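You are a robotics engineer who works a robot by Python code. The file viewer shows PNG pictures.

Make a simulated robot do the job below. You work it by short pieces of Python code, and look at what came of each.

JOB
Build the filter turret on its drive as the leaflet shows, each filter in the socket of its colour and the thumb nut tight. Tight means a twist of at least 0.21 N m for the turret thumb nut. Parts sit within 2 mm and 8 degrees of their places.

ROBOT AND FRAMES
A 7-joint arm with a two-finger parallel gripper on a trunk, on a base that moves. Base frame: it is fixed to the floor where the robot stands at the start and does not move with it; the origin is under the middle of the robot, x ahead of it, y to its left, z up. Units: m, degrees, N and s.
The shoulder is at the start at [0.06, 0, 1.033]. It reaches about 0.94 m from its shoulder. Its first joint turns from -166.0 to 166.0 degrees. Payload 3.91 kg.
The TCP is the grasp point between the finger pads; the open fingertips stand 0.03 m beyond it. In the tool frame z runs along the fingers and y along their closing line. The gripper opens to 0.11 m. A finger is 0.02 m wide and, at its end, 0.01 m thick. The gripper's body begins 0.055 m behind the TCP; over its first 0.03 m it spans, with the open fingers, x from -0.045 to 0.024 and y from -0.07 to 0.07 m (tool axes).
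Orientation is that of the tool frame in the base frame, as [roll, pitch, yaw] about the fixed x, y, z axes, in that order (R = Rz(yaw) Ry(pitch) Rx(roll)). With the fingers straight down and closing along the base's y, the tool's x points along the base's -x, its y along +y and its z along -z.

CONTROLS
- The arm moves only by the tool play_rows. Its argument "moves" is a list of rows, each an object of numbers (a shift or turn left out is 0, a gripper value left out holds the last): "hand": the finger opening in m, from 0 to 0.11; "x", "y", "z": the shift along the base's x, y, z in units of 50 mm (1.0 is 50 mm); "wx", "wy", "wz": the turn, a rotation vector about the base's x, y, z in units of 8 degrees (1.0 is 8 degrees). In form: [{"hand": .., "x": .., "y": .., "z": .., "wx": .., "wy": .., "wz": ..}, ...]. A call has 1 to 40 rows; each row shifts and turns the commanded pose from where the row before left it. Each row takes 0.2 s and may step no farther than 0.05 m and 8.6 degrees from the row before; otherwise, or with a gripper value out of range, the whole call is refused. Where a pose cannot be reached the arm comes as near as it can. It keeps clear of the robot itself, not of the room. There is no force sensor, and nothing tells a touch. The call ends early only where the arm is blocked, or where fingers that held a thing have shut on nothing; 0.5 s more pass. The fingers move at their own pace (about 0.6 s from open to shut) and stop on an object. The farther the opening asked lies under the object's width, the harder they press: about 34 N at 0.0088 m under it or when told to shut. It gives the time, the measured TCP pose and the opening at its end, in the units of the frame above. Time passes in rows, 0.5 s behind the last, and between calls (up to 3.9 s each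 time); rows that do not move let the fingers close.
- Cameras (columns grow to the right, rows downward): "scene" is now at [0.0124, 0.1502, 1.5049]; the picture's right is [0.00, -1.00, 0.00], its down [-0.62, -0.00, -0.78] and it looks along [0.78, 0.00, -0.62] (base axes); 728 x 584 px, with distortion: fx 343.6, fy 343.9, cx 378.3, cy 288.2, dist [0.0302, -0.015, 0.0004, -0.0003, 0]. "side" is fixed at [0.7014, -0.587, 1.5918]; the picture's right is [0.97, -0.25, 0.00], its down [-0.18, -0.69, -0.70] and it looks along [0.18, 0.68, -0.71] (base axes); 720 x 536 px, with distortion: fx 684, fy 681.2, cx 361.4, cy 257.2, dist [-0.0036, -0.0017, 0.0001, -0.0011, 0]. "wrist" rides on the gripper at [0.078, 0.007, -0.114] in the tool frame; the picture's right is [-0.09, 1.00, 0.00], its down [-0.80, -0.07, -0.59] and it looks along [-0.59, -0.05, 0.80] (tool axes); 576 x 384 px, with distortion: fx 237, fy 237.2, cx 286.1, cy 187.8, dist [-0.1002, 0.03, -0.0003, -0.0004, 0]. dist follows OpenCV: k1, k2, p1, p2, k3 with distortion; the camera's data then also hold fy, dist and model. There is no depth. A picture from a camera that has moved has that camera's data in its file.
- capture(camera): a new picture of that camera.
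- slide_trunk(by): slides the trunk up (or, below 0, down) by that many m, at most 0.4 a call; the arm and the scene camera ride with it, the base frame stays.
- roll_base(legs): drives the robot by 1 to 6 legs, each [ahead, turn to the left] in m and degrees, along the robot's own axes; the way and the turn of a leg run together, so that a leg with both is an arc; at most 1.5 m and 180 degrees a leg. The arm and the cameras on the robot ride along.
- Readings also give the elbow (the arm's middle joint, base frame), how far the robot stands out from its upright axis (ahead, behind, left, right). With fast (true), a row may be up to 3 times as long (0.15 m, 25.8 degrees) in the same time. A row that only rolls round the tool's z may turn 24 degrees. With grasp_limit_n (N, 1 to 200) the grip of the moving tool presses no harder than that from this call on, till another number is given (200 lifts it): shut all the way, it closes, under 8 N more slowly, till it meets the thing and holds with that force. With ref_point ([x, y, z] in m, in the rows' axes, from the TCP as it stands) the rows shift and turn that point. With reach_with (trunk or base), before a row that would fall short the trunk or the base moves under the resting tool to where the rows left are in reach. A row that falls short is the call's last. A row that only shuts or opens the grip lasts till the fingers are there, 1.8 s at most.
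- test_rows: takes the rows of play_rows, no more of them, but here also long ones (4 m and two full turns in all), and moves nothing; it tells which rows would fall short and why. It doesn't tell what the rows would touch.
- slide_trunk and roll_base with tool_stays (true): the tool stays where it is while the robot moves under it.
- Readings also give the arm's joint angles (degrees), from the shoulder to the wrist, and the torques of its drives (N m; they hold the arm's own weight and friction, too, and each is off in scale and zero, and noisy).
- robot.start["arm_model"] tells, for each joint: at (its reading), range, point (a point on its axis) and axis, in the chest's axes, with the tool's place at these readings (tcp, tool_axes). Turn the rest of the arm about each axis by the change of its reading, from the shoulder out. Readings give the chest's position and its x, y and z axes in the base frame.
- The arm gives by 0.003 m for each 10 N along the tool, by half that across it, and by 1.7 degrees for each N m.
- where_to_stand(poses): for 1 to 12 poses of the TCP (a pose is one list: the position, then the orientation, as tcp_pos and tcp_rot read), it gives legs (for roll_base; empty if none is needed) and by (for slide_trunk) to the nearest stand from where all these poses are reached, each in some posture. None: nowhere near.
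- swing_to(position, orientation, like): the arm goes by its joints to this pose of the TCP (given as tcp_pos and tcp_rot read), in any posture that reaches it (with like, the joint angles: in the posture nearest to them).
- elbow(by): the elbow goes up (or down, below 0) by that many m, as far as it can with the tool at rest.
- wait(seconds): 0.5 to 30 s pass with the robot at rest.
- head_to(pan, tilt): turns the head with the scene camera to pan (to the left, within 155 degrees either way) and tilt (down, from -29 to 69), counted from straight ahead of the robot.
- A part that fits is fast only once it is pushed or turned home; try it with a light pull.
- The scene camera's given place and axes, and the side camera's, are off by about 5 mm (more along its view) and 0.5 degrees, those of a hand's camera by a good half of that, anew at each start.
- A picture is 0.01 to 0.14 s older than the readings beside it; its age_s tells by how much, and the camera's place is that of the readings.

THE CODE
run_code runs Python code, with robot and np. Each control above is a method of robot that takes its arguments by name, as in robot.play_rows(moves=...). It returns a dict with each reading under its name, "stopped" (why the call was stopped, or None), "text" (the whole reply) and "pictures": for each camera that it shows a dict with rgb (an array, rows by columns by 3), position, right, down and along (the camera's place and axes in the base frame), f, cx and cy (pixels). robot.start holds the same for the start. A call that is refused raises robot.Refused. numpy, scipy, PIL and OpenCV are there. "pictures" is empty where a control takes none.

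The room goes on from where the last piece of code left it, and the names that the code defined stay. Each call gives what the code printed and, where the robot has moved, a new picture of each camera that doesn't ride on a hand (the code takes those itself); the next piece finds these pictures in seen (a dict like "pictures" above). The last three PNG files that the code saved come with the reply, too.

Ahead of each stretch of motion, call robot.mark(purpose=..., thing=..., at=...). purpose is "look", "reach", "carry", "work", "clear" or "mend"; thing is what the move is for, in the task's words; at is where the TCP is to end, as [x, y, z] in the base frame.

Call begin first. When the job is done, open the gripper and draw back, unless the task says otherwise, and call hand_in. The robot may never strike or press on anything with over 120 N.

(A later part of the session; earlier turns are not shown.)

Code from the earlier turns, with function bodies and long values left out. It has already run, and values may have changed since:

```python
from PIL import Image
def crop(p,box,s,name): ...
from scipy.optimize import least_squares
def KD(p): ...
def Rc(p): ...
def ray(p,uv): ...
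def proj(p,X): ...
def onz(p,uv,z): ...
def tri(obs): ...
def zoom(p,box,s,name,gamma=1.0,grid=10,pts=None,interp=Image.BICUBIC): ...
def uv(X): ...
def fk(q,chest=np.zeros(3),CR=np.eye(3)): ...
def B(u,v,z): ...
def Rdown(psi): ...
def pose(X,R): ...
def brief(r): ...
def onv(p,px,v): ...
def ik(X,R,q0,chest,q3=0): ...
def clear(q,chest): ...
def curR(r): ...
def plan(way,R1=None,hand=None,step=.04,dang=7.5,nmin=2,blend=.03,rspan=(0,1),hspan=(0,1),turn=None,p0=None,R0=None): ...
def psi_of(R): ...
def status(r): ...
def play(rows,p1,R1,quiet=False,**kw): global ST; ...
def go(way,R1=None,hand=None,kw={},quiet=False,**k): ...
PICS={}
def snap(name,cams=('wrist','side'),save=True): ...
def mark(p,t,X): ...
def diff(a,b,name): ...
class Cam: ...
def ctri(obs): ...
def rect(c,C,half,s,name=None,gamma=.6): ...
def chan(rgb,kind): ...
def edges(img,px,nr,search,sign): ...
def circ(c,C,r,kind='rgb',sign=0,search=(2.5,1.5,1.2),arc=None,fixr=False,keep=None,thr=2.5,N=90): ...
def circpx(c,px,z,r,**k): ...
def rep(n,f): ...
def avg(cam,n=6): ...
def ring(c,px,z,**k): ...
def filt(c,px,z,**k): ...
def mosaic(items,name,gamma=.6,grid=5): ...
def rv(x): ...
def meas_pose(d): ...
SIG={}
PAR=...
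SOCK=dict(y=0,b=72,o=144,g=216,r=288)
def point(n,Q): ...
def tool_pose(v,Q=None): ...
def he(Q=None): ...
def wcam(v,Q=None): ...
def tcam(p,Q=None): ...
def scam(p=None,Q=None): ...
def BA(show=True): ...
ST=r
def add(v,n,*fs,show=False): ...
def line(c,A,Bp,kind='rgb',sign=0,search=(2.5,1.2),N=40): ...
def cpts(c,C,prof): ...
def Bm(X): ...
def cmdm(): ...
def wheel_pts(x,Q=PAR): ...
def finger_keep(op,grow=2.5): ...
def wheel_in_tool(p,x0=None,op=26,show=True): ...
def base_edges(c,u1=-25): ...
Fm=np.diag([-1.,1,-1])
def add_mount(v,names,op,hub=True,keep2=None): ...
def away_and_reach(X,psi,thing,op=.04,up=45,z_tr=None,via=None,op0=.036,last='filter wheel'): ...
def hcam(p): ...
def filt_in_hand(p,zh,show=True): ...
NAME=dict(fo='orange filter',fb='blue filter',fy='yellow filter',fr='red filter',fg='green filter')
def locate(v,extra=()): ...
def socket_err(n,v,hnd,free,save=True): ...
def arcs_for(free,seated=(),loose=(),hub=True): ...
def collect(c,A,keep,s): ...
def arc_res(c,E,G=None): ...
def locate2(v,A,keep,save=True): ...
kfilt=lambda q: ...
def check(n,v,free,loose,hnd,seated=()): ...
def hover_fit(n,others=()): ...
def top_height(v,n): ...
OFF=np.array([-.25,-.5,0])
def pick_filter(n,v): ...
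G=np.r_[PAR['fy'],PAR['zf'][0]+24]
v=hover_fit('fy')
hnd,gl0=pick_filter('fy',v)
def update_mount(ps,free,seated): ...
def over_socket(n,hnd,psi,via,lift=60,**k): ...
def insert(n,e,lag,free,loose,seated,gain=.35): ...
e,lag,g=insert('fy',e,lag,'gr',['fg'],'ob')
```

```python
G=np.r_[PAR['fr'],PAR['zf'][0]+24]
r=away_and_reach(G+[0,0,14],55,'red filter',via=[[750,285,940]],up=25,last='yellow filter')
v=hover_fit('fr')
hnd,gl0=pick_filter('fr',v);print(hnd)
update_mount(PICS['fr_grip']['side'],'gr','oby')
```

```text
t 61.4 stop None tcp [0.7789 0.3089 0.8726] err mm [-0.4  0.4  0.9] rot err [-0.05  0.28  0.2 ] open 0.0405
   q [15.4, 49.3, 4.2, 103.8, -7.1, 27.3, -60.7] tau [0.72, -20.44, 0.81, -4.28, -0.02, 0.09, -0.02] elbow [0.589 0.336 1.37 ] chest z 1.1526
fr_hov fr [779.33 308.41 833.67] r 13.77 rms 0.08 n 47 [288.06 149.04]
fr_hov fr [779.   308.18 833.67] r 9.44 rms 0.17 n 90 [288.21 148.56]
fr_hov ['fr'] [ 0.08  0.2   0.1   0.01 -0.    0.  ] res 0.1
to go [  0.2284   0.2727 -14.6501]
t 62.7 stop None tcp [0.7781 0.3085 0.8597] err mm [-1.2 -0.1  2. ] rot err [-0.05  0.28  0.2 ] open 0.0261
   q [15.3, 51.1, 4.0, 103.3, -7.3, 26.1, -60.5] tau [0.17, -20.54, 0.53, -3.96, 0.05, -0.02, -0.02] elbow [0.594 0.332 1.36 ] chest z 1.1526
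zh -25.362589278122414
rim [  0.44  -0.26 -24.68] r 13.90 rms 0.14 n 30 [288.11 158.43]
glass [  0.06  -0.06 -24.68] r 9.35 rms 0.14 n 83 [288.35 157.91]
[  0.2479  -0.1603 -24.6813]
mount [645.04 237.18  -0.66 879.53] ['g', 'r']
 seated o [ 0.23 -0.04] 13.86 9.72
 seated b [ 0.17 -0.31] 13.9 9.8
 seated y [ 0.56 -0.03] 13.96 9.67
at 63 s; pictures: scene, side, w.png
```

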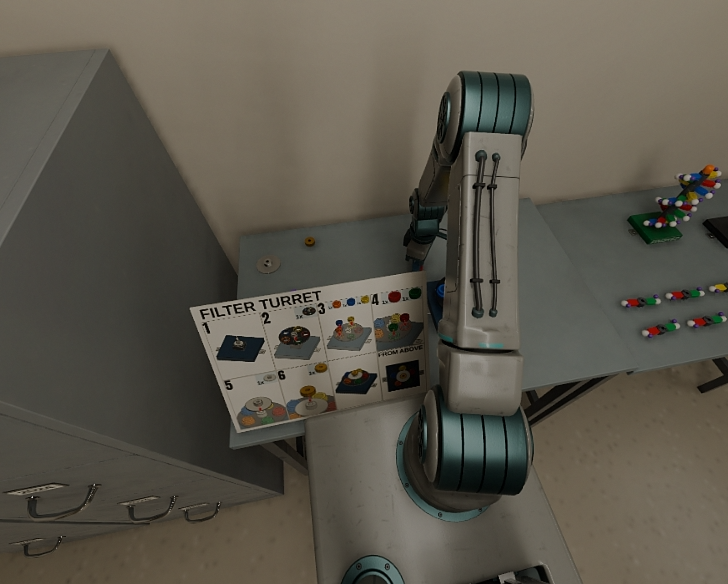

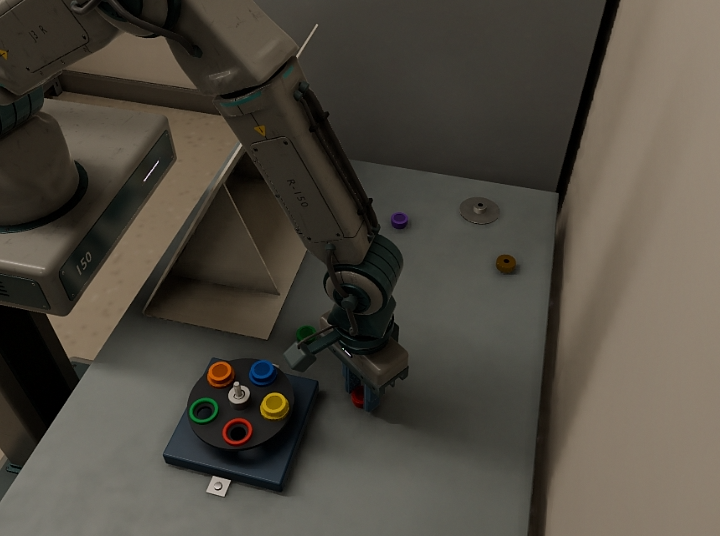

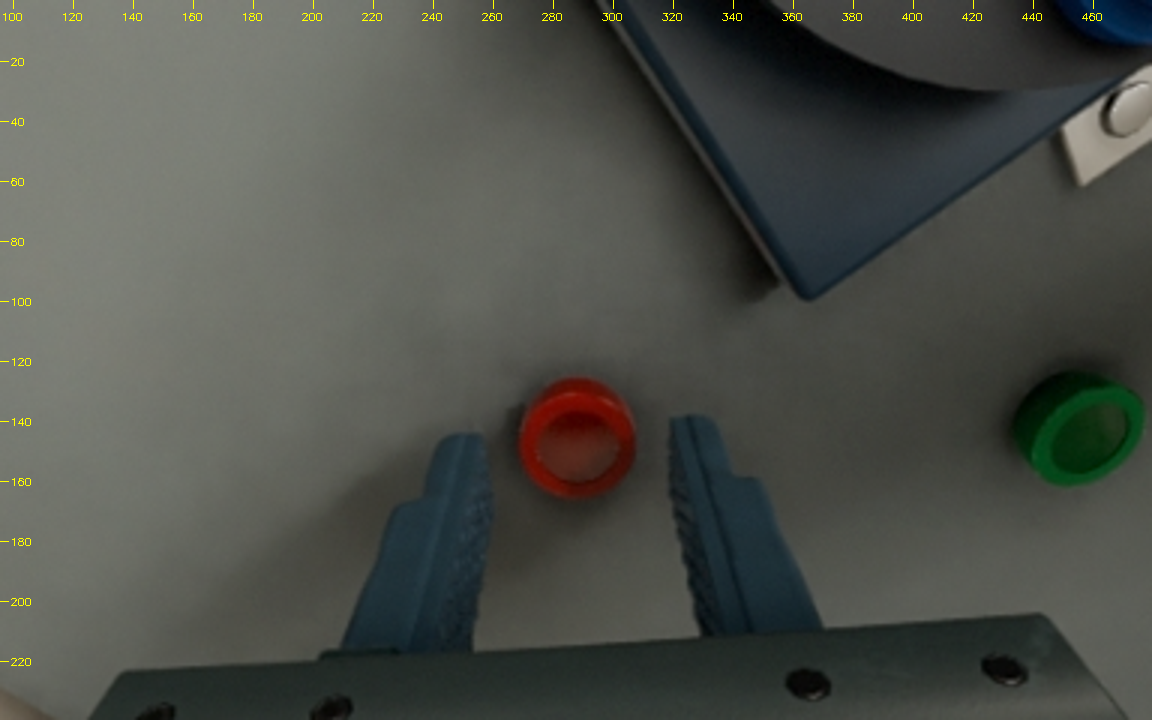

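```python
over_socket('fr',hnd,55,[[740,272,955]],lift=85)
e,lag,g=check('fr','fr_over','g',['fg'],hnd,'oby')
Image.open('w.png').save('a.png')
if np.abs(e[:2]).max()<2.5 and np.abs(g-gl0).max()<.6:
    e,lag,g=insert('fr',e,lag,'g',['fg'],'oby')
```

```text
t 65.1 stop None tcp [0.6589 0.1951 0.9241] err mm [ 0.8 -0.5 -1.1] rot err [-0.05  0.28  0.2 ] open 0.0261
   q [35.2, 36.7, 5.8, 119.9, -8.8, 24.0, -76.8] tau [-0.22, -16.98, 0.38, -3.5, 0.01, -0.06, 0.0] elbow [0.5   0.267 1.436] chest z 1.1526
fr_over [0.04 0.38 0.5  0.03 0.05 0.01] [('ro', 34, 0.0, 0.1), ('ri', 25, 0.14, 0.19), ('pl', 88, -0.06, 0.13), ('hub', 19, 0.1, 0.13), ('gl', 47, -0.14, 0.14), ('gl', 34, -0.26, 0.26)]
top-socket [ 1.06 -0.19 20.12] tcp-cmd [ 0.95 -0.66 -0.88] glass in hand [  0.08  -0.12 -24.68] 9.39
t 66.3 stop None tcp [0.6596 0.196  0.913 ] err mm [1.2 0.5 0.2] rot err [-0.11  0.2   0.2 ] open 0.0261
   q [34.8, 38.3, 5.4, 119.8, -9.1, 22.5, -76.4] tau [0.41, -16.42, 0.46, -3.29, 0.06, 0.09, -0.07] elbow [0.508 0.261 1.427] chest z 1.1527
fr_seat [-0.58 -0.44  2.01  0.    0.08 -0.17] [('ro', 32, -0.4, 0.54), ('ri', 13, 0.42, 0.47), ('pl', 86, -0.07, 0.14), ('hub', 20, 0.07, 0.11), ('gl', 47, 0.11, 0.46)]
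top-socket [ 1.26  0.37 10.28] tcp-cmd [ 0.95 -0.1   1.68] glass in hand [  0.07  -0.08 -24.68] 9.39
at 66 s; pictures: scene, side, a.png, w.png
```

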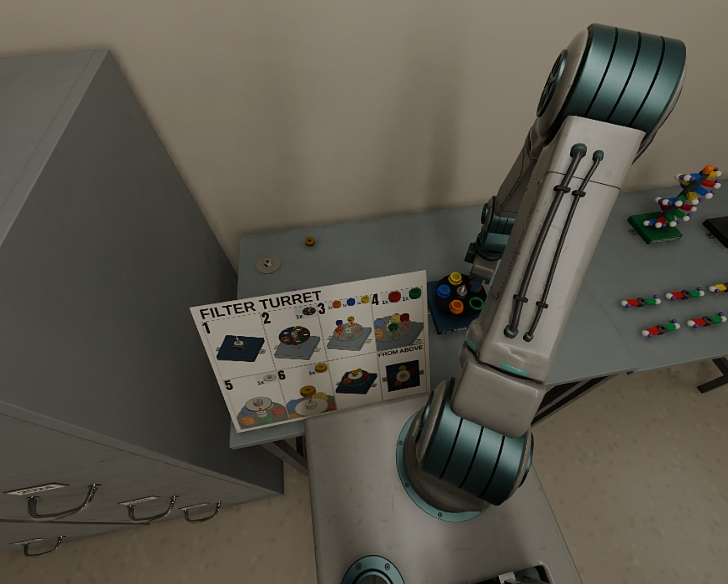

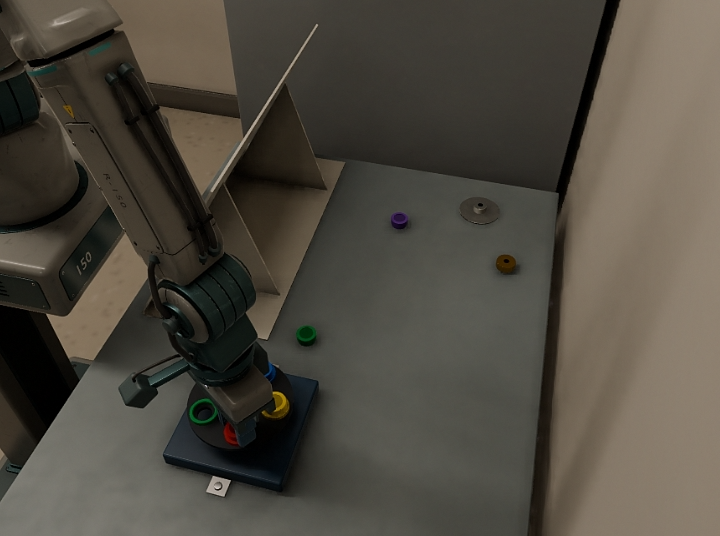

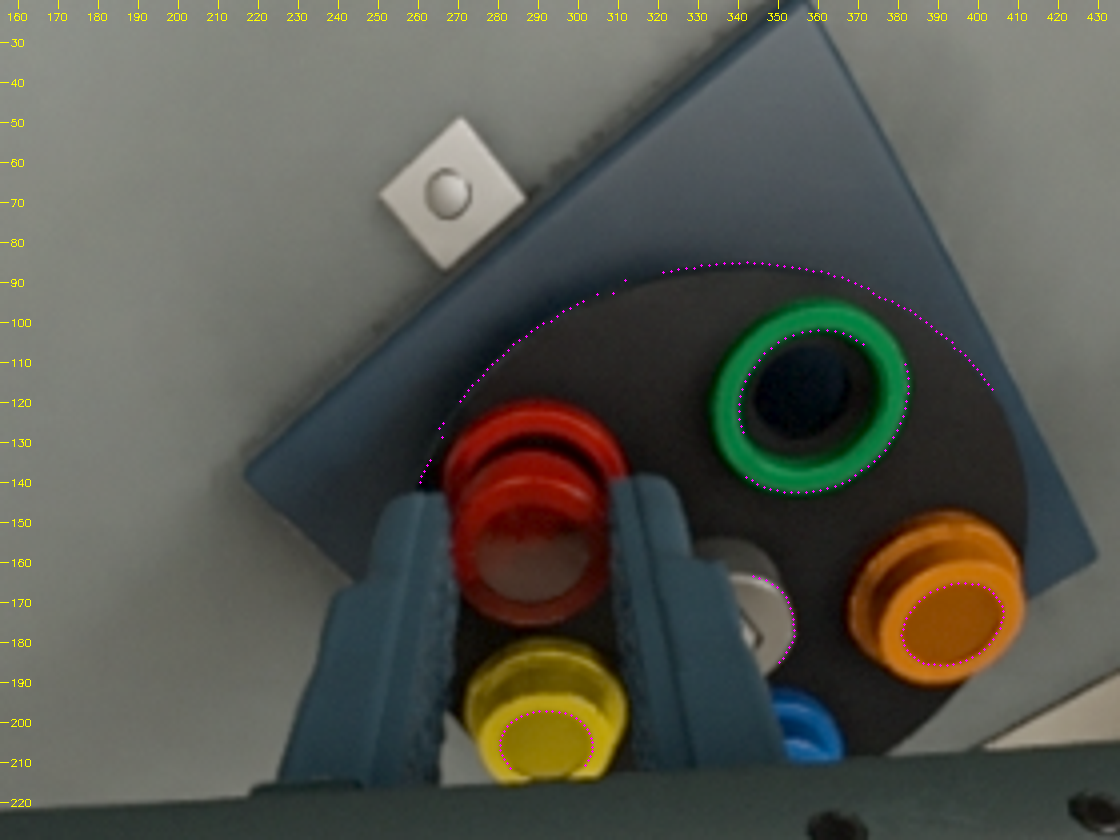

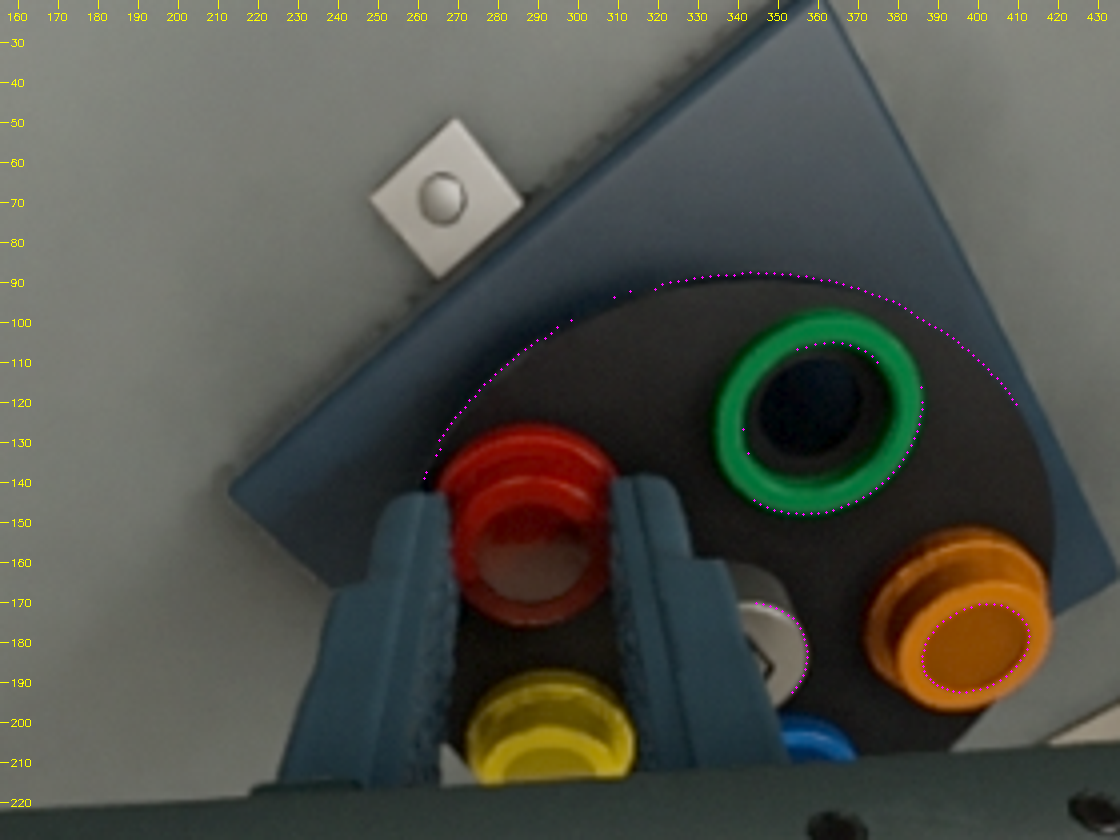

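```python
G=np.r_[PAR['fg'],PAR['zf'][0]+24]
r=away_and_reach(G+[0,0,14],55,'green filter',via=[[682,310,955],[680,380,930]],up=42,last='red filter')
v=hover_fit('fg')
```

```text
t 69.7 stop None tcp [0.679  0.3882 0.8744] err mm [-0.2  1.4  2.7] rot err [-0.05  0.28  0.1 ] open 0.0401
   q [6.4, 41.8, 2.9, 125.2, -8.6, 13.5, -50.1] tau [0.4, -17.16, 0.33, -2.52, 0.08, -0.07, -0.04] elbow [0.564 0.383 1.412] chest z 1.1526
fg_hov fg [679.12 387.04 833.67] r 13.82 rms 0.22 n 47 [289.06 146.27]
fg_hov fg [679.09 386.88 833.67] r 9.31 rms 0.17 n 89 [288.95 146.1 ]
fg_hov ['fg'] [ 0.1  -0.14 -0.02 -0.01 -0.    0.  ] res 0.1
at 70 s; pictures: scene, side, w.png
```

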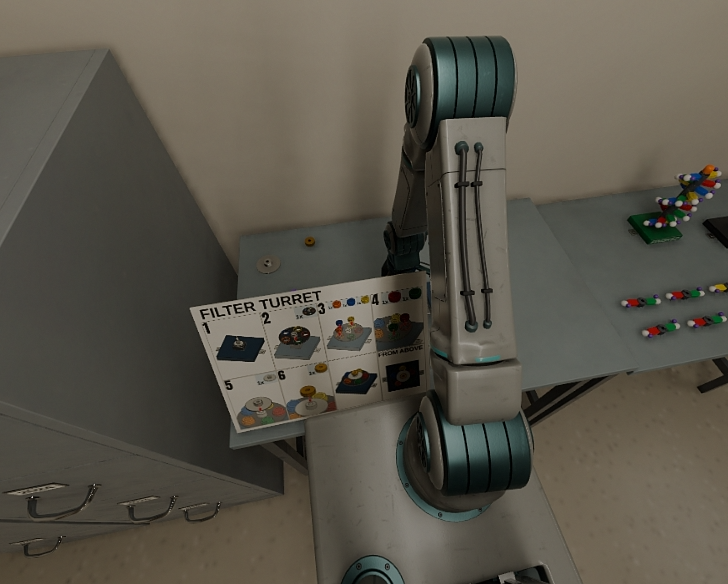

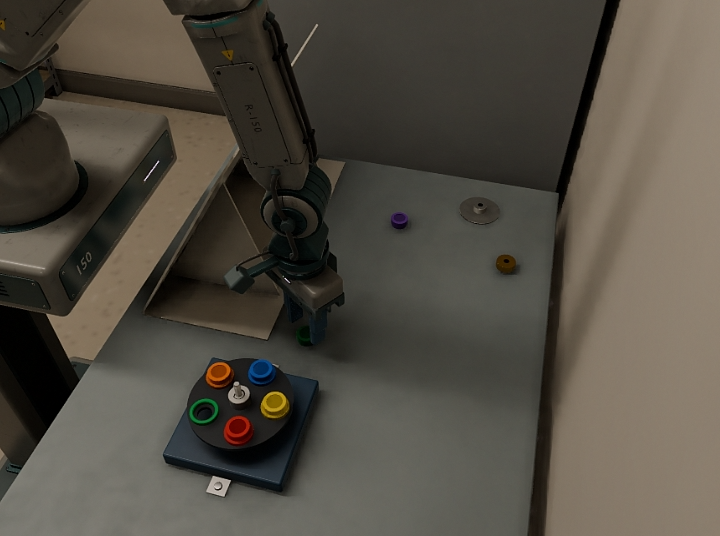

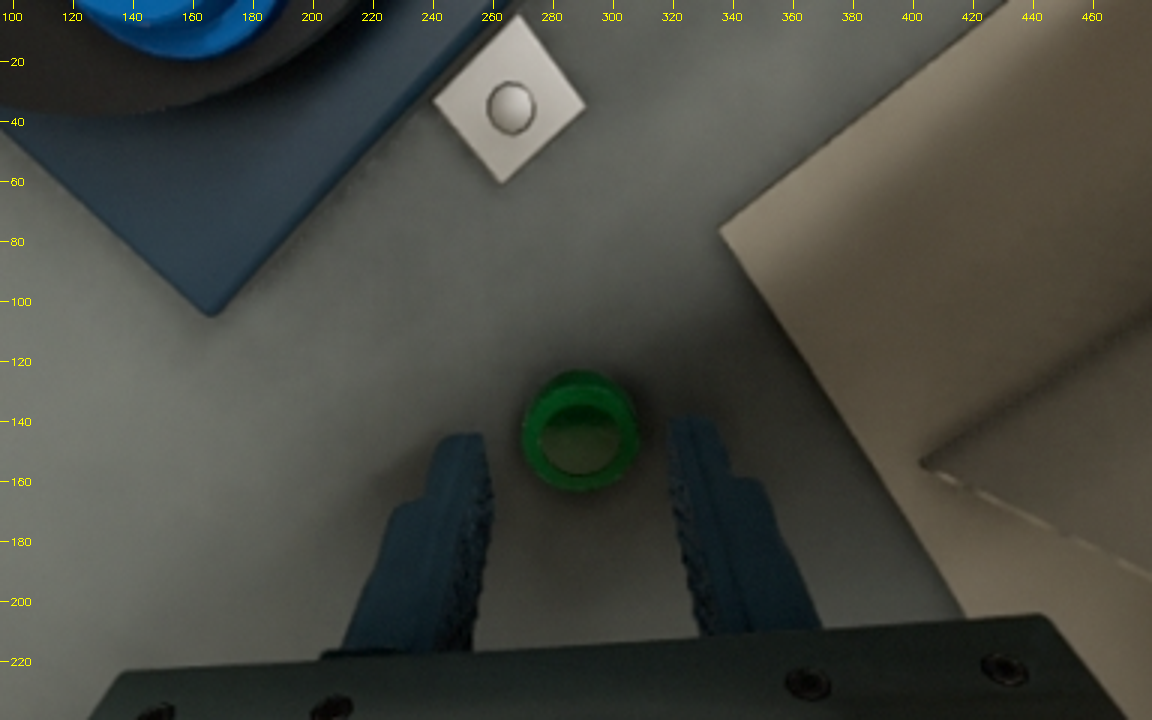

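```python
diff(PICS['top']['scene'],seen['scene'],'b.png')
update_mount(PICS['fg_hov']['side'],'g','obyr')
hnd,gl0=pick_filter('fg',v);print(hnd)
over_socket('fg',hnd,40,[[668,310,966],[635,250,966]],lift=100)
e,lag,g=check('fg','fg_over','',[],hnd,'obyr')
```

```text
mount [645.01 237.15   0.97 879.53] ['g']
 seated o [ 0.04 -0.15] 13.97 9.74
 seated b [-0.23 -0.13] 13.82 9.8
 seated y [0.41 0.39] 13.94 9.7
 seated r [0.19 0.53] 13.83 9.76
to go [ -1.0823  -0.3565 -16.2608]
t 71.3 stop None tcp [0.6795 0.3886 0.8602] err mm [0.3 1.8 2.5] rot err [-0.05  0.28  0.1 ] open 0.0263
   q [6.1, 44.0, 2.5, 124.8, -8.8, 11.7, -50.0] tau [0.45, -17.52, 0.14, -2.25, 0.07, 0.01, -0.03] elbow [0.574 0.386 1.397] chest z 1.1526
zh -25.893889693367214
rim [ -0.33  -0.19 -24.95] r 13.90 rms 0.27 n 29 [288.12 157.23]
glass [ -0.38  -0.13 -24.95] r 9.32 rms 0.11 n 83 [288.2  157.15]
[ -0.3538  -0.1561 -24.9469]
t 74.0 stop None tcp [0.6102 0.2137 0.9244] err mm [-0.1  2.2 -1.1] rot err [ 0.15  0.13 -0.1 ] open 0.0263
   q [33.5, 32.7, 1.9, 129.4, -3.0, 18.0, -68.1] tau [0.11, -16.14, -0.2, -3.0, 0.0, 0.07, 0.01] elbow [0.487 0.28  1.453] chest z 1.1531
fg_over [-0.28  0.03  1.26  0.    0.04 -0.04] [('pl', 103, -0.02, 0.13), ('hub', 57, 0.21, 0.21), ('gl', 16, -0.14, 0.15), ('gl', 17, -0.36, 0.36)]
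top-socket [ 0.53  1.44 21.67] tcp-cmd [0.35 0.9  0.67] glass in hand [ -0.39  -0.07 -24.95] 9.34
at 74 s; pictures: scene, side, b.png, w.png
```

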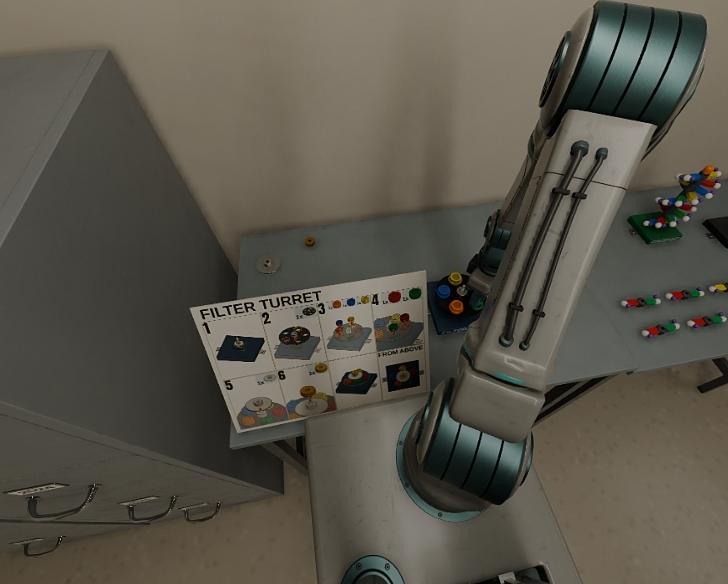

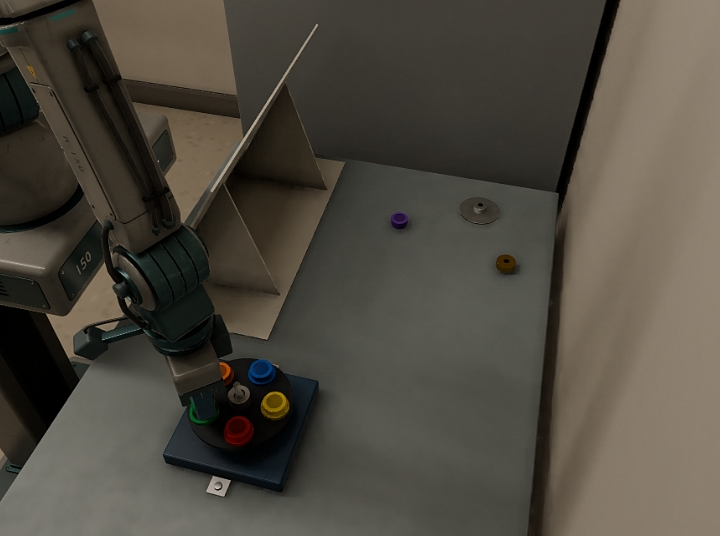

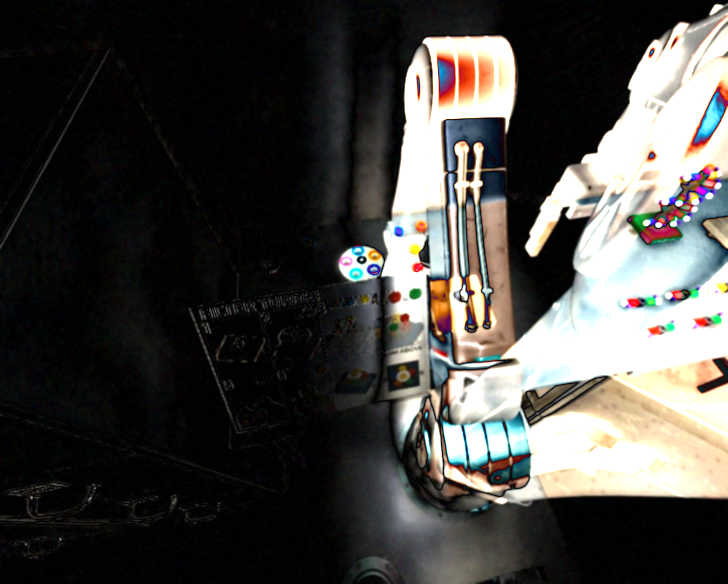

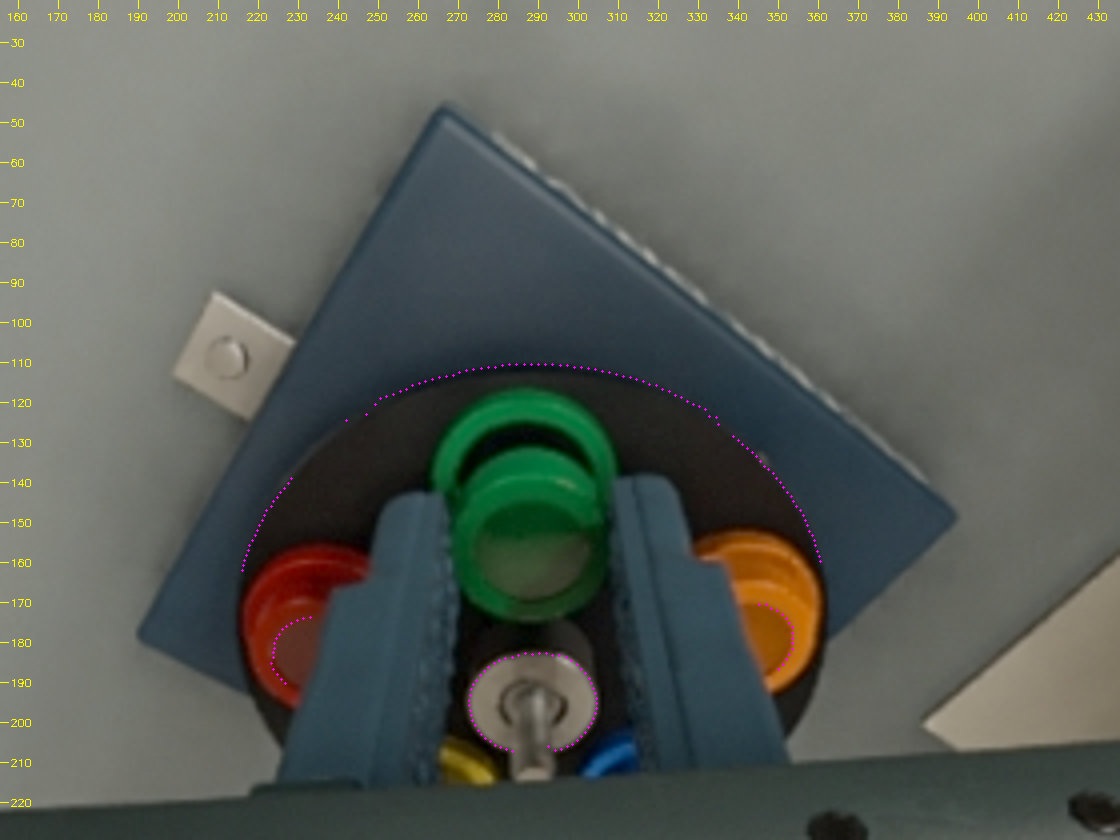

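```python
hnd[2]=-25.6;a,b=filt_in_hand(PICS['fg_over']['wrist'],hnd[2]);hnd[:2]=(a['C']+b['C'])[:2]/2
p,R=tool_pose('fg_over');e=p+R.apply(Fm@hnd)-point('mg',PAR);print(e)
OFF=np.array([.2,-.4,0])
e,lag,g=insert('fg',e,lag,'',[],'obyr',gain=.4)
```

```text
rim [  0.35  -0.37 -25.6 ] r 13.90 rms 0.14 n 31 [287.93 157.65]
glass [ -0.03  -0.09 -25.6 ] r 9.38 rms 0.15 n 87 [288.29 157.13]
[ 0.9745  1.7174 21.0172]
t 75.2 stop None tcp [0.6087 0.214  0.9134] err mm [-0.1  2.  -0.3] rot err [ 0.15  0.13 -0.1 ] open 0.0263
   q [33.5, 34.5, 1.7, 129.4, -3.2, 16.2, -68.1] tau [0.77, -15.83, 0.23, -2.84, 0.07, 0.09, -0.08] elbow [0.492 0.279 1.445] chest z 1.1531
fg_seat [ 0.72 -0.98  1.53  0.02  0.02 -0.05] [('pl', 101, -0.03, 0.2), ('hub', 39, 0.12, 0.12), ('gl', 14, -0.01, 0.05), ('gl', 16, -0.38, 0.4)]
top-socket [0.12 0.03 9.85] tcp-cmd [ 0.29 -0.27  1.25] glass in hand [ -0.01  -0.06 -25.6 ] 9.39
at 75 s; pictures: scene, side, w.png
```

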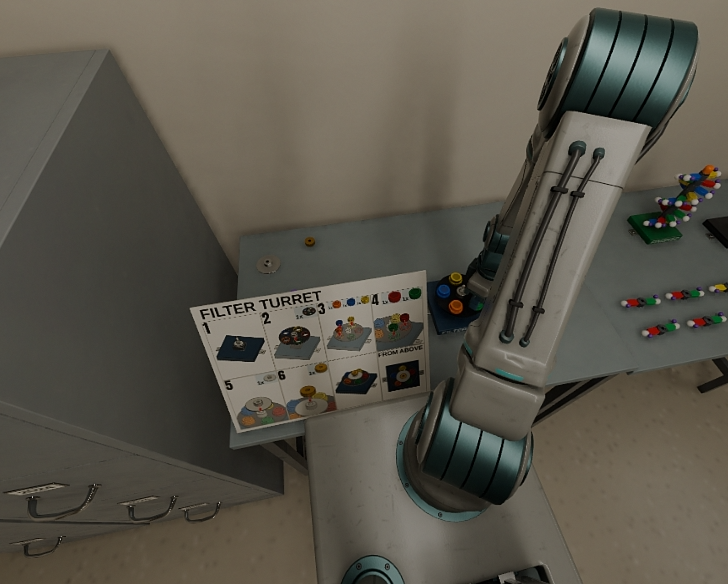

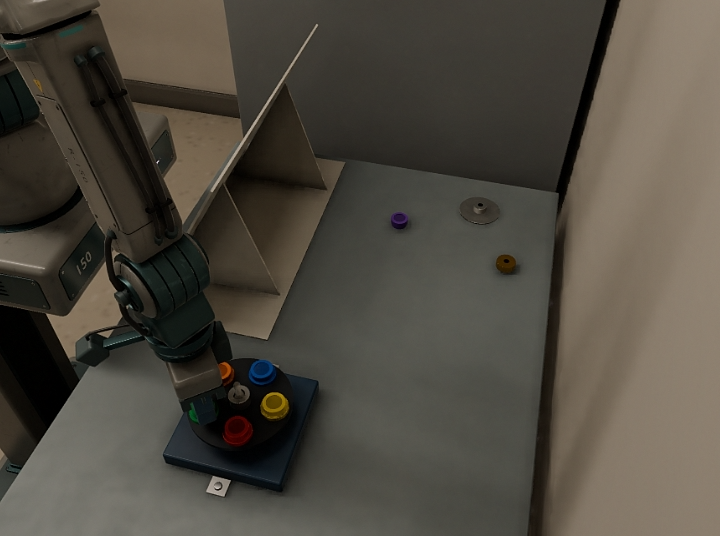

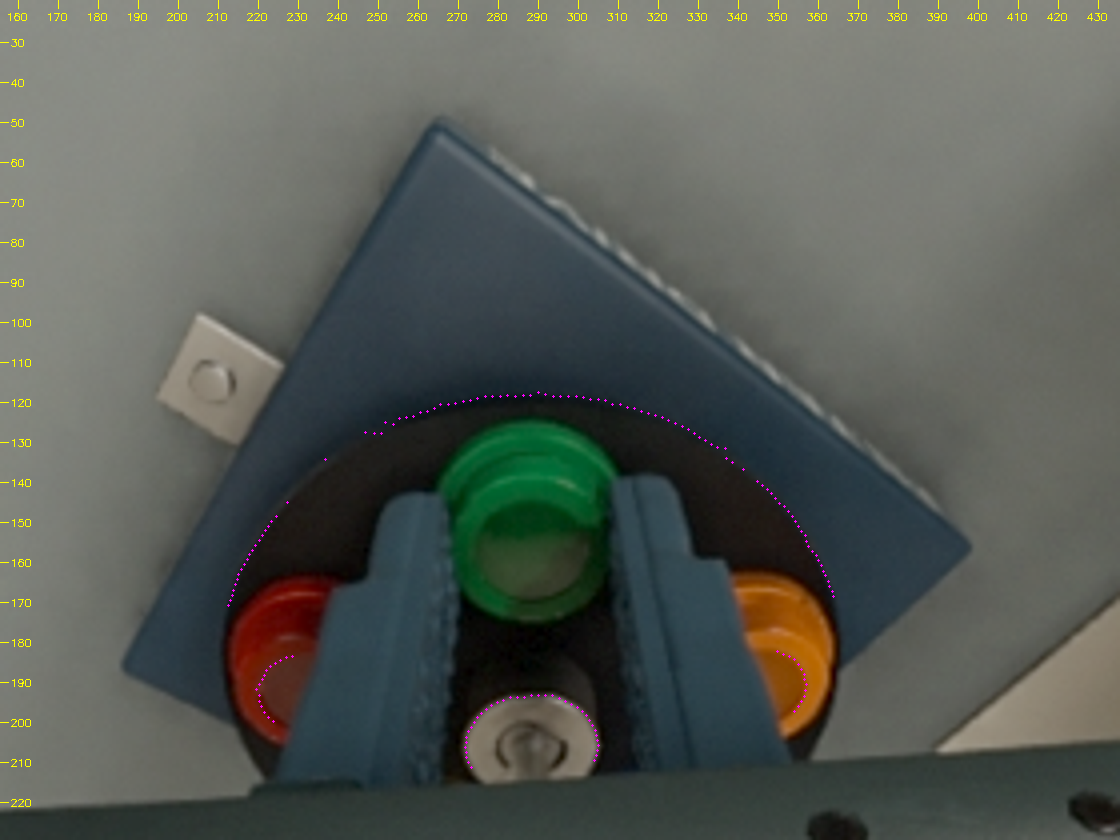

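```python
ps=avg('side');cs=scam(ps)
f=circpx(cs,(479.4,209.8),820.8,35,arc=[(0,100)],search=(3,2,1.2));rep('cap disc far',f);capC=f['C']
f2=circ(cs,np.r_[capC[:2],818.9],f['r'],arc=[(180,70)],kind='rgb',fixr=True,search=(1.5,1));rep('near',f2)
for z in (828,830,832,834):
    print(z,circpx(cs,(480,204.1),z,4.5,kind='lum',sign=1,search=(1.5,1))['C'],circpx(cs,(506,260.5),z,4,kind='lum',sign=1,search=(1.5,1))['C'])
rep('hole',circpx(cs,(480,204.1),832,4.5,kind='lum',sign=1,search=(1.5,1)))
rep('nut hole',circpx(cs,(506,260.5),832,4,kind='lum',sign=1,search=(1.5,1)))
f=circpx(cs,(506,260.8),831,16,kind='sat',sign=-1,arc=[(0,90)]);rep('nut far',f)
rep('nut near',circ(cs,np.r_[f['C'][:2],819],f['r'],kind='sat',sign=-1,arc=[(180,80)],fixr=True))
zoom(ps,(450,185,530,285),10,'a.png',.6,pts=np.vstack([cpts(cs,capC,[(35,820.8),(11,820.8),(11,832)]),cpts(cs,f['C'],[(16,831),(16,819)])]))
for X in ([capC[0],capC[1],853],[f['C'][0],f['C'][1],852]):
    q,c_=ik(Bm(X),Rdown(30),[0,60,0,60,0,60,0],np.array(ST['chest position']));print(q.round(0),c_,clear(q,np.array(ST['chest position'])))
```

```text
cap disc far [880.67 721.01 820.8 ] r 34.08 rms 0.32 n 50 [479.25 209.6 ]
near [880.43 720.24 818.9 ] r 34.08 rms 0.44 n 32 [478.91 210.71]
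828 [880.3095 726.3466 828.    ] [936.2235 603.31   828.    ]
830 [880.3502 723.9864 830.    ] [936.117  601.2737 830.    ]
832 [880.391  721.6262 832.    ] [936.0106 599.2375 832.    ]
834 [880.4318 719.2659 834.    ] [935.9041 597.2012 834.    ]
hole [880.39 721.63 832.  ] r 4.23 rms 0.13 n 90 [479.97 204.35]
nut hole [936.01 599.24 832.  ] r 4.15 rms 0.14 n 90 [505.98 260.59]
nut far [935.95 599.84 831.  ] r 14.26 rms 0.22 n 45 [505.88 260.76]
nut near [936.02 601.38 819.  ] r 14.26 rms 0.20 n 40 [504.83 265.43]
[-27.  71.   0.  56.   0.  53.  -2.] 1.04017958203972e-25 [0.143, 0.15, 0.304]
[-15.  72.   0.  54.   0.  54. -14.] 1.4416794594862588e-25 [0.132, 0.161, 0.359]
at 75 s; pictures: a.png
```

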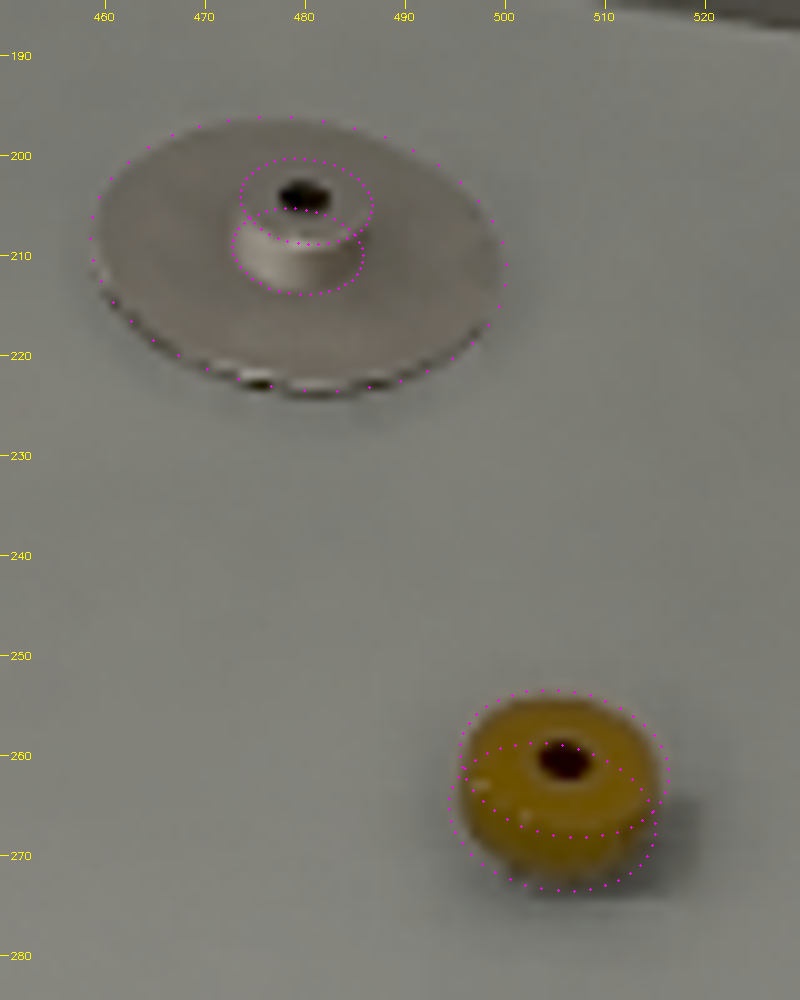

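```python
G=np.array([880.4,720.7,854.5])
c0=cmdm();rows,_,_=plan([Bm(c0+[0,0,45]),Bm([750,290,965]),Bm([860,600,950]),Bm(G+[0,0,45]),Bm(G+[0,0,22])],Rdown(20),blend=.1);print(robot.test_rows(moves=rows)['text'])
r=away_and_reach(G+[0,0,22],20,'retaining cap',op=.036,via=[[720,270,965],[790,370,965],[860,620,945]],up=45,last='green filter')
d=snap('cap_hov')
update_mount(d['side'],'','obyrg')
```

```text
every row is in reach
t 80.7 stop None tcp [0.8816 0.7228 0.8778] err mm [1.2 2.1 1.3] rot err [ 0.03 -0.09  0.2 ] open 0.0361
   q [-28.6, 68.6, -4.0, 57.3, 4.7, 54.0, 5.0] tau [0.72, -26.24, -0.18, -6.42, 0.1, -0.07, -0.08] elbow [0.608 0.587 1.257] chest z 1.1535
mount [645.01 237.15  -0.6  879.53] []
 seated o [-0.18 -0.05] 13.94 9.73
 seated b [-0.47  0.12] 13.8 9.75
 seated y [0.15 0.6 ] 13.94 9.71
 seated r [0.1  0.63] 13.81 9.75
 seated g [0.1  0.31] 13.83 9.76
at 81 s; pictures: scene, side, w.png
```

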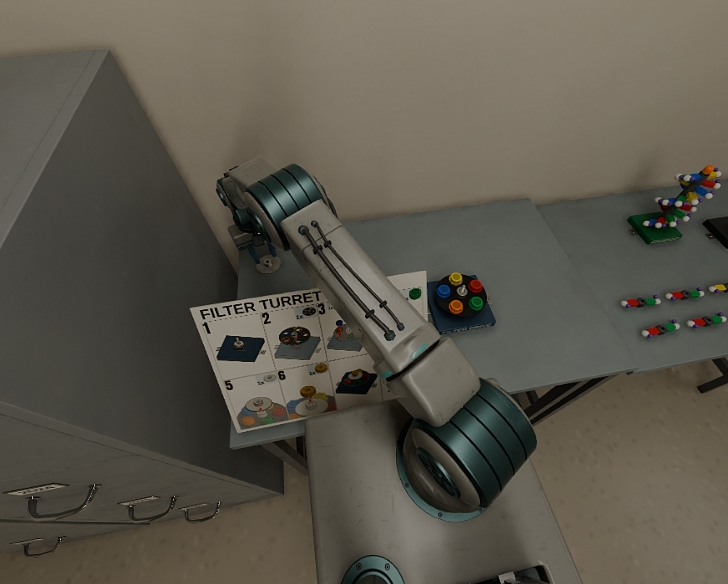

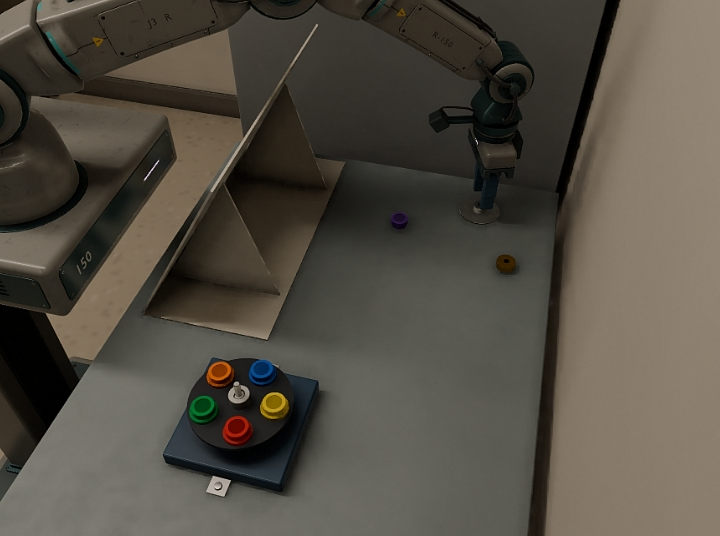

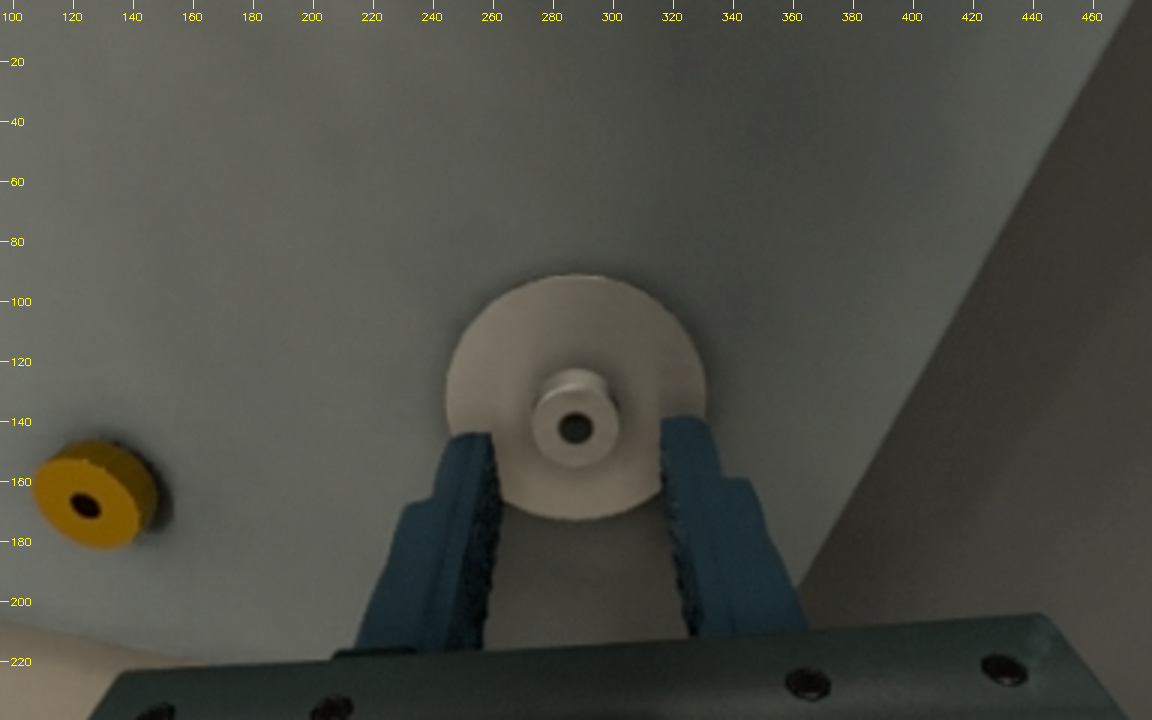

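```python
c=wcam('cap_hov');cs=scam(ps);kp=finger_keep(36)
PAR['caph']=np.array([880.4,720.7,832.7]);PAR['nuth']=np.array([936,599.5,831.5]);PAR['capd']=np.array([880.4,720.7,820.5])
add('cap_hov','caph',circpx(c,(287.6,142.3),832.7,4.4,kind='lum',sign=1),show=True);add('side','caph',circpx(cs,(480,204.1),832,4.5,kind='lum',sign=1,search=(1.5,1)))
add('cap_hov','nuth',circpx(c,(124,168),831.5,4.2,kind='lum',sign=1),show=True);add('side','nuth',circpx(cs,(506,260.5),832,4,kind='lum',sign=1,search=(1.5,1)))
add('cap_hov','capd',circ(c,PAR['capd'],34,kind='lum',sign=-1,keep=kp),show=True);add('side','capd',circ(cs,PAR['capd'],34,arc=[(0,100)]),show=True);SIG['side','capd']=.4
BA(['he','caph','nuth','capd','v_cap_hov','shaft','ztip','zf'])
PAR['mount'][:3]=[645,237.2,-.5]
c=wcam('cap_hov');H=PAR['caph'];Nn=PAR['nuth']
rep('boss',circ(c,H,11,arc=[(0,110)]))
for z in (819,821,823): rep('disc far',circ(c,np.r_[H[:2],z],34,kind='lum',sign=-1,arc=[(0,105)],keep=kp));rep('disc near',circ(c,np.r_[H[:2],z],34,kind='lum',sign=-1,arc=[(180,85)],keep=kp))
rep('nut far',circ(c,Nn,14.3,kind='sat',sign=-1,arc=[(0,90)]))
for z in (819,821): rep('nut near',circ(c,np.r_[Nn[:2],z],14.1,kind='sat',sign=-1,arc=[(180,75)],fixr=True))
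mosaic([(c.p,(238,85,338,180),7),(c.p,(100,138,160,190),12)],'a.png',.7,10)
```

```text
cap_hov caph [879.79 720.28 832.7 ] r 4.28 rms 0.04 n 90 [287.45 142.36]
cap_hov nuth [936.96 596.01 831.5 ] r 4.17 rms 0.06 n 90 [124.07 168.23]
cap_hov capd [880.23 720.47 820.5 ] r 33.87 rms 0.21 n 64 [287.46 135.98]
side capd [880.66 721.36 820.5 ] r 34.10 rms 0.32 n 50 [479.25 209.6 ]
cost 14.592776483916234
he [ 0.22 -1.39 -0.64  0.12 -0.11 -0.05] +- [0.39 0.36 0.58 0.11 0.12 0.08]
shaft [644.99 237.15] +- [0.37 0.35]
ztip [911.61] +- [0.72]
zf [833.55] +- [0.64]
caph [880.15 720.42 832.51] +- [0.57 0.7  1.19]
nuth [935.68 597.37 833.38] +- [0.49 0.63 0.87]
capd [880.41 720.55 820.68] +- [0.67 0.72 1.45]
v_cap_hov [ 0.18  0.08  0.1   0.   -0.01  0.  ] +- [0.52 0.59 0.58 0.15 0.15 0.12]
cap_hov {'caph': (0.0, 0.0), 'nuth': (0.0, 0.0), 'capd': (0.0, 0.0)}
boss [880.12 720.35 832.51] r 10.50 rms 0.09 n 55 [287.38 142.32]
disc far [881.5  720.85 819.  ] r 33.89 rms 0.11 n 26 [287.45 136.42]
disc near [880.55 720.59 819.  ] r 33.72 rms 0.10 n 42 [287.46 135.26]
disc far [880.62 720.6  821.  ] r 33.49 rms 0.11 n 26 [287.45 136.42]
disc near [879.69 720.35 821.  ] r 33.32 rms 0.10 n 42 [287.46 135.26]
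disc far [879.75 720.35 823.  ] r 33.10 rms 0.11 n 26 [287.45 136.42]
disc near [878.82 720.1  823.  ] r 32.93 rms 0.10 n 42 [287.46 135.26]
nut far [935.55 597.52 833.38] r 14.48 rms 0.09 n 45 [124.23 168.14]
nut near [937.67 595.89 819.  ] r 14.10 rms 0.17 n 37 [131.55 160.91]
nut near [936.29 596.94 821.  ] r 14.10 rms 0.19 n 37 [131.41 161.01]
at 81 s; pictures: a.png
```

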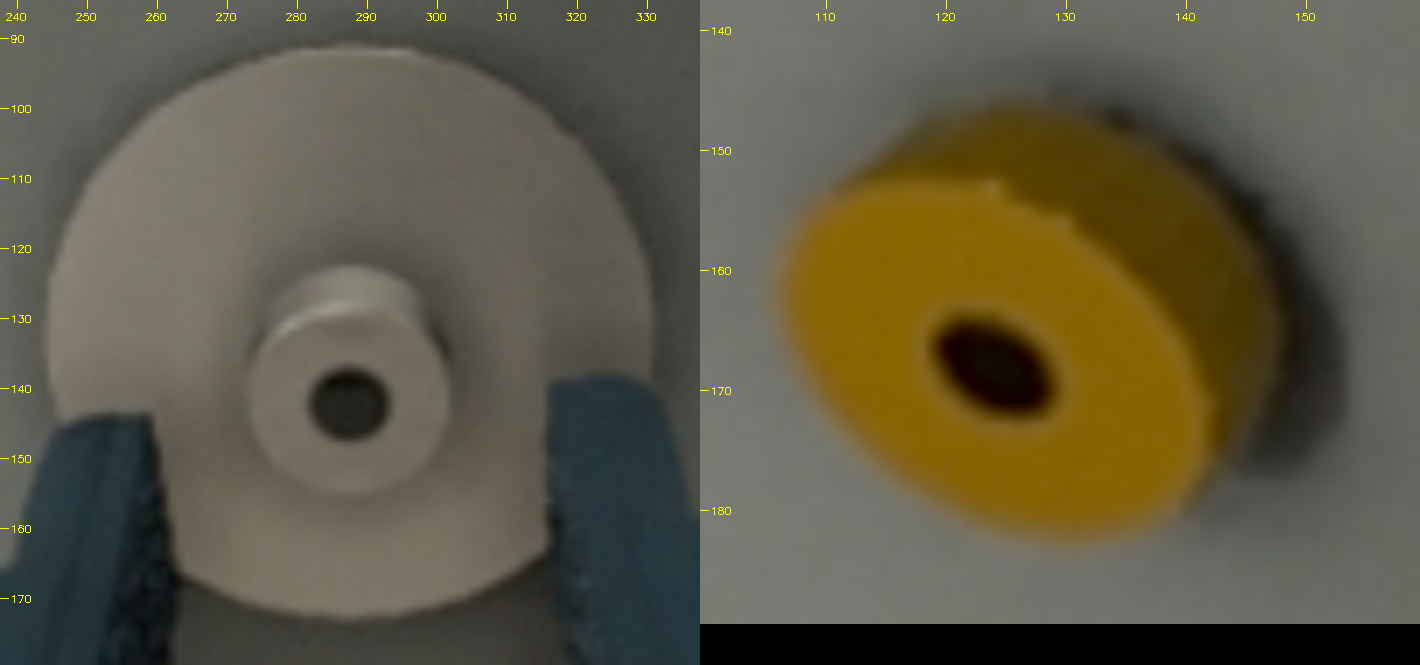

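```python
p,R=tool_pose('cap_hov');lag=p-cmdm();print(lag)
G=np.r_[PAR['caph'][:2],854.2]
rows,p1,R1=plan([Bm(G-.4*lag)],step=.012)
r=play(rows+[{},{'hand':.0121}],p1,R1)
d=snap('cap_grip');p,R=tool_pose('cap_grip');zh=.5*(PAR['caph'][2]-p[2]+PAR['caph'][2]-854.2);print(PAR['caph'][2]-p[2])
def cap_in_hand(pw,zh):
    c=hcam(pw);kp=finger_keep(21,2)
    a=circ(c,[0,0,zh],4.28,kind='lum',sign=1);rep('hole',a)
    b=circ(c,[0,0,zh-11.8],33.8,keep=kp,arc=[(180,110)]);rep('disc',b);return a,b
a,b=cap_in_hand(d['wrist'],zh);hnd=a['C'].copy();assert .018<r['opening']<.023
T=np.r_[PAR['shaft'],911.7+13.8+5]-rv([0,0,20]).apply(hnd)-[-.1,-.6,0];c0=cmdm()
mark('carry','retaining cap',Bm(T-[0,0,28]))
r=go([Bm(c0+[0,0,60]),Bm([860,620,945]),Bm([790,370,980]),Bm([700,262,982]),Bm([T[0],T[1],980]),Bm(T)],Rdown(20),blend=.05)
d=snap('cap_over');a,b=cap_in_hand(d['wrist'],zh)
```

```text
[1.2009 0.6792 0.568 ]
t 82.3 stop None tcp [0.8806 0.7207 0.8542] err mm [0.9 0.5 0.2] rot err [ 0.13 -0.06 -0.1 ] open 0.021
   q [-28.6, 71.0, -3.9, 56.6, 4.8, 52.4, 5.5] tau [0.22, -25.88, -0.43, -6.78, 0.07, 0.05, -0.06] elbow [0.608 0.589 1.242] chest z 1.1535
-21.201551302019652
hole [ -0.71  -0.05 -21.45] r 4.26 rms 0.04 n 90 [288.31 159.31]
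disc [ -0.95  -0.12 -33.25] r 33.65 rms 0.10 n 50 [288.09 150.57]
t 86.4 stop None tcp [0.6466 0.2395 0.9522] err mm [0.9 1.5 0.3] rot err [-0.1   0.28 -0.2 ] open 0.021
   q [23.0, 30.4, -3.1, 125.9, 3.4, 24.0, -47.7] tau [-0.1, -16.14, -0.47, -3.85, 0.01, 0.07, -0.01] elbow [0.492 0.321 1.462] chest z 1.1536
hole [ -0.73  -0.08 -21.45] r 4.28 rms 0.04 n 90 [288.26 159.29]
disc [ -0.86  -0.07 -33.25] r 34.01 rms 0.12 n 51 [288.16 150.68]
at 86 s; pictures: scene, side, w.png
```

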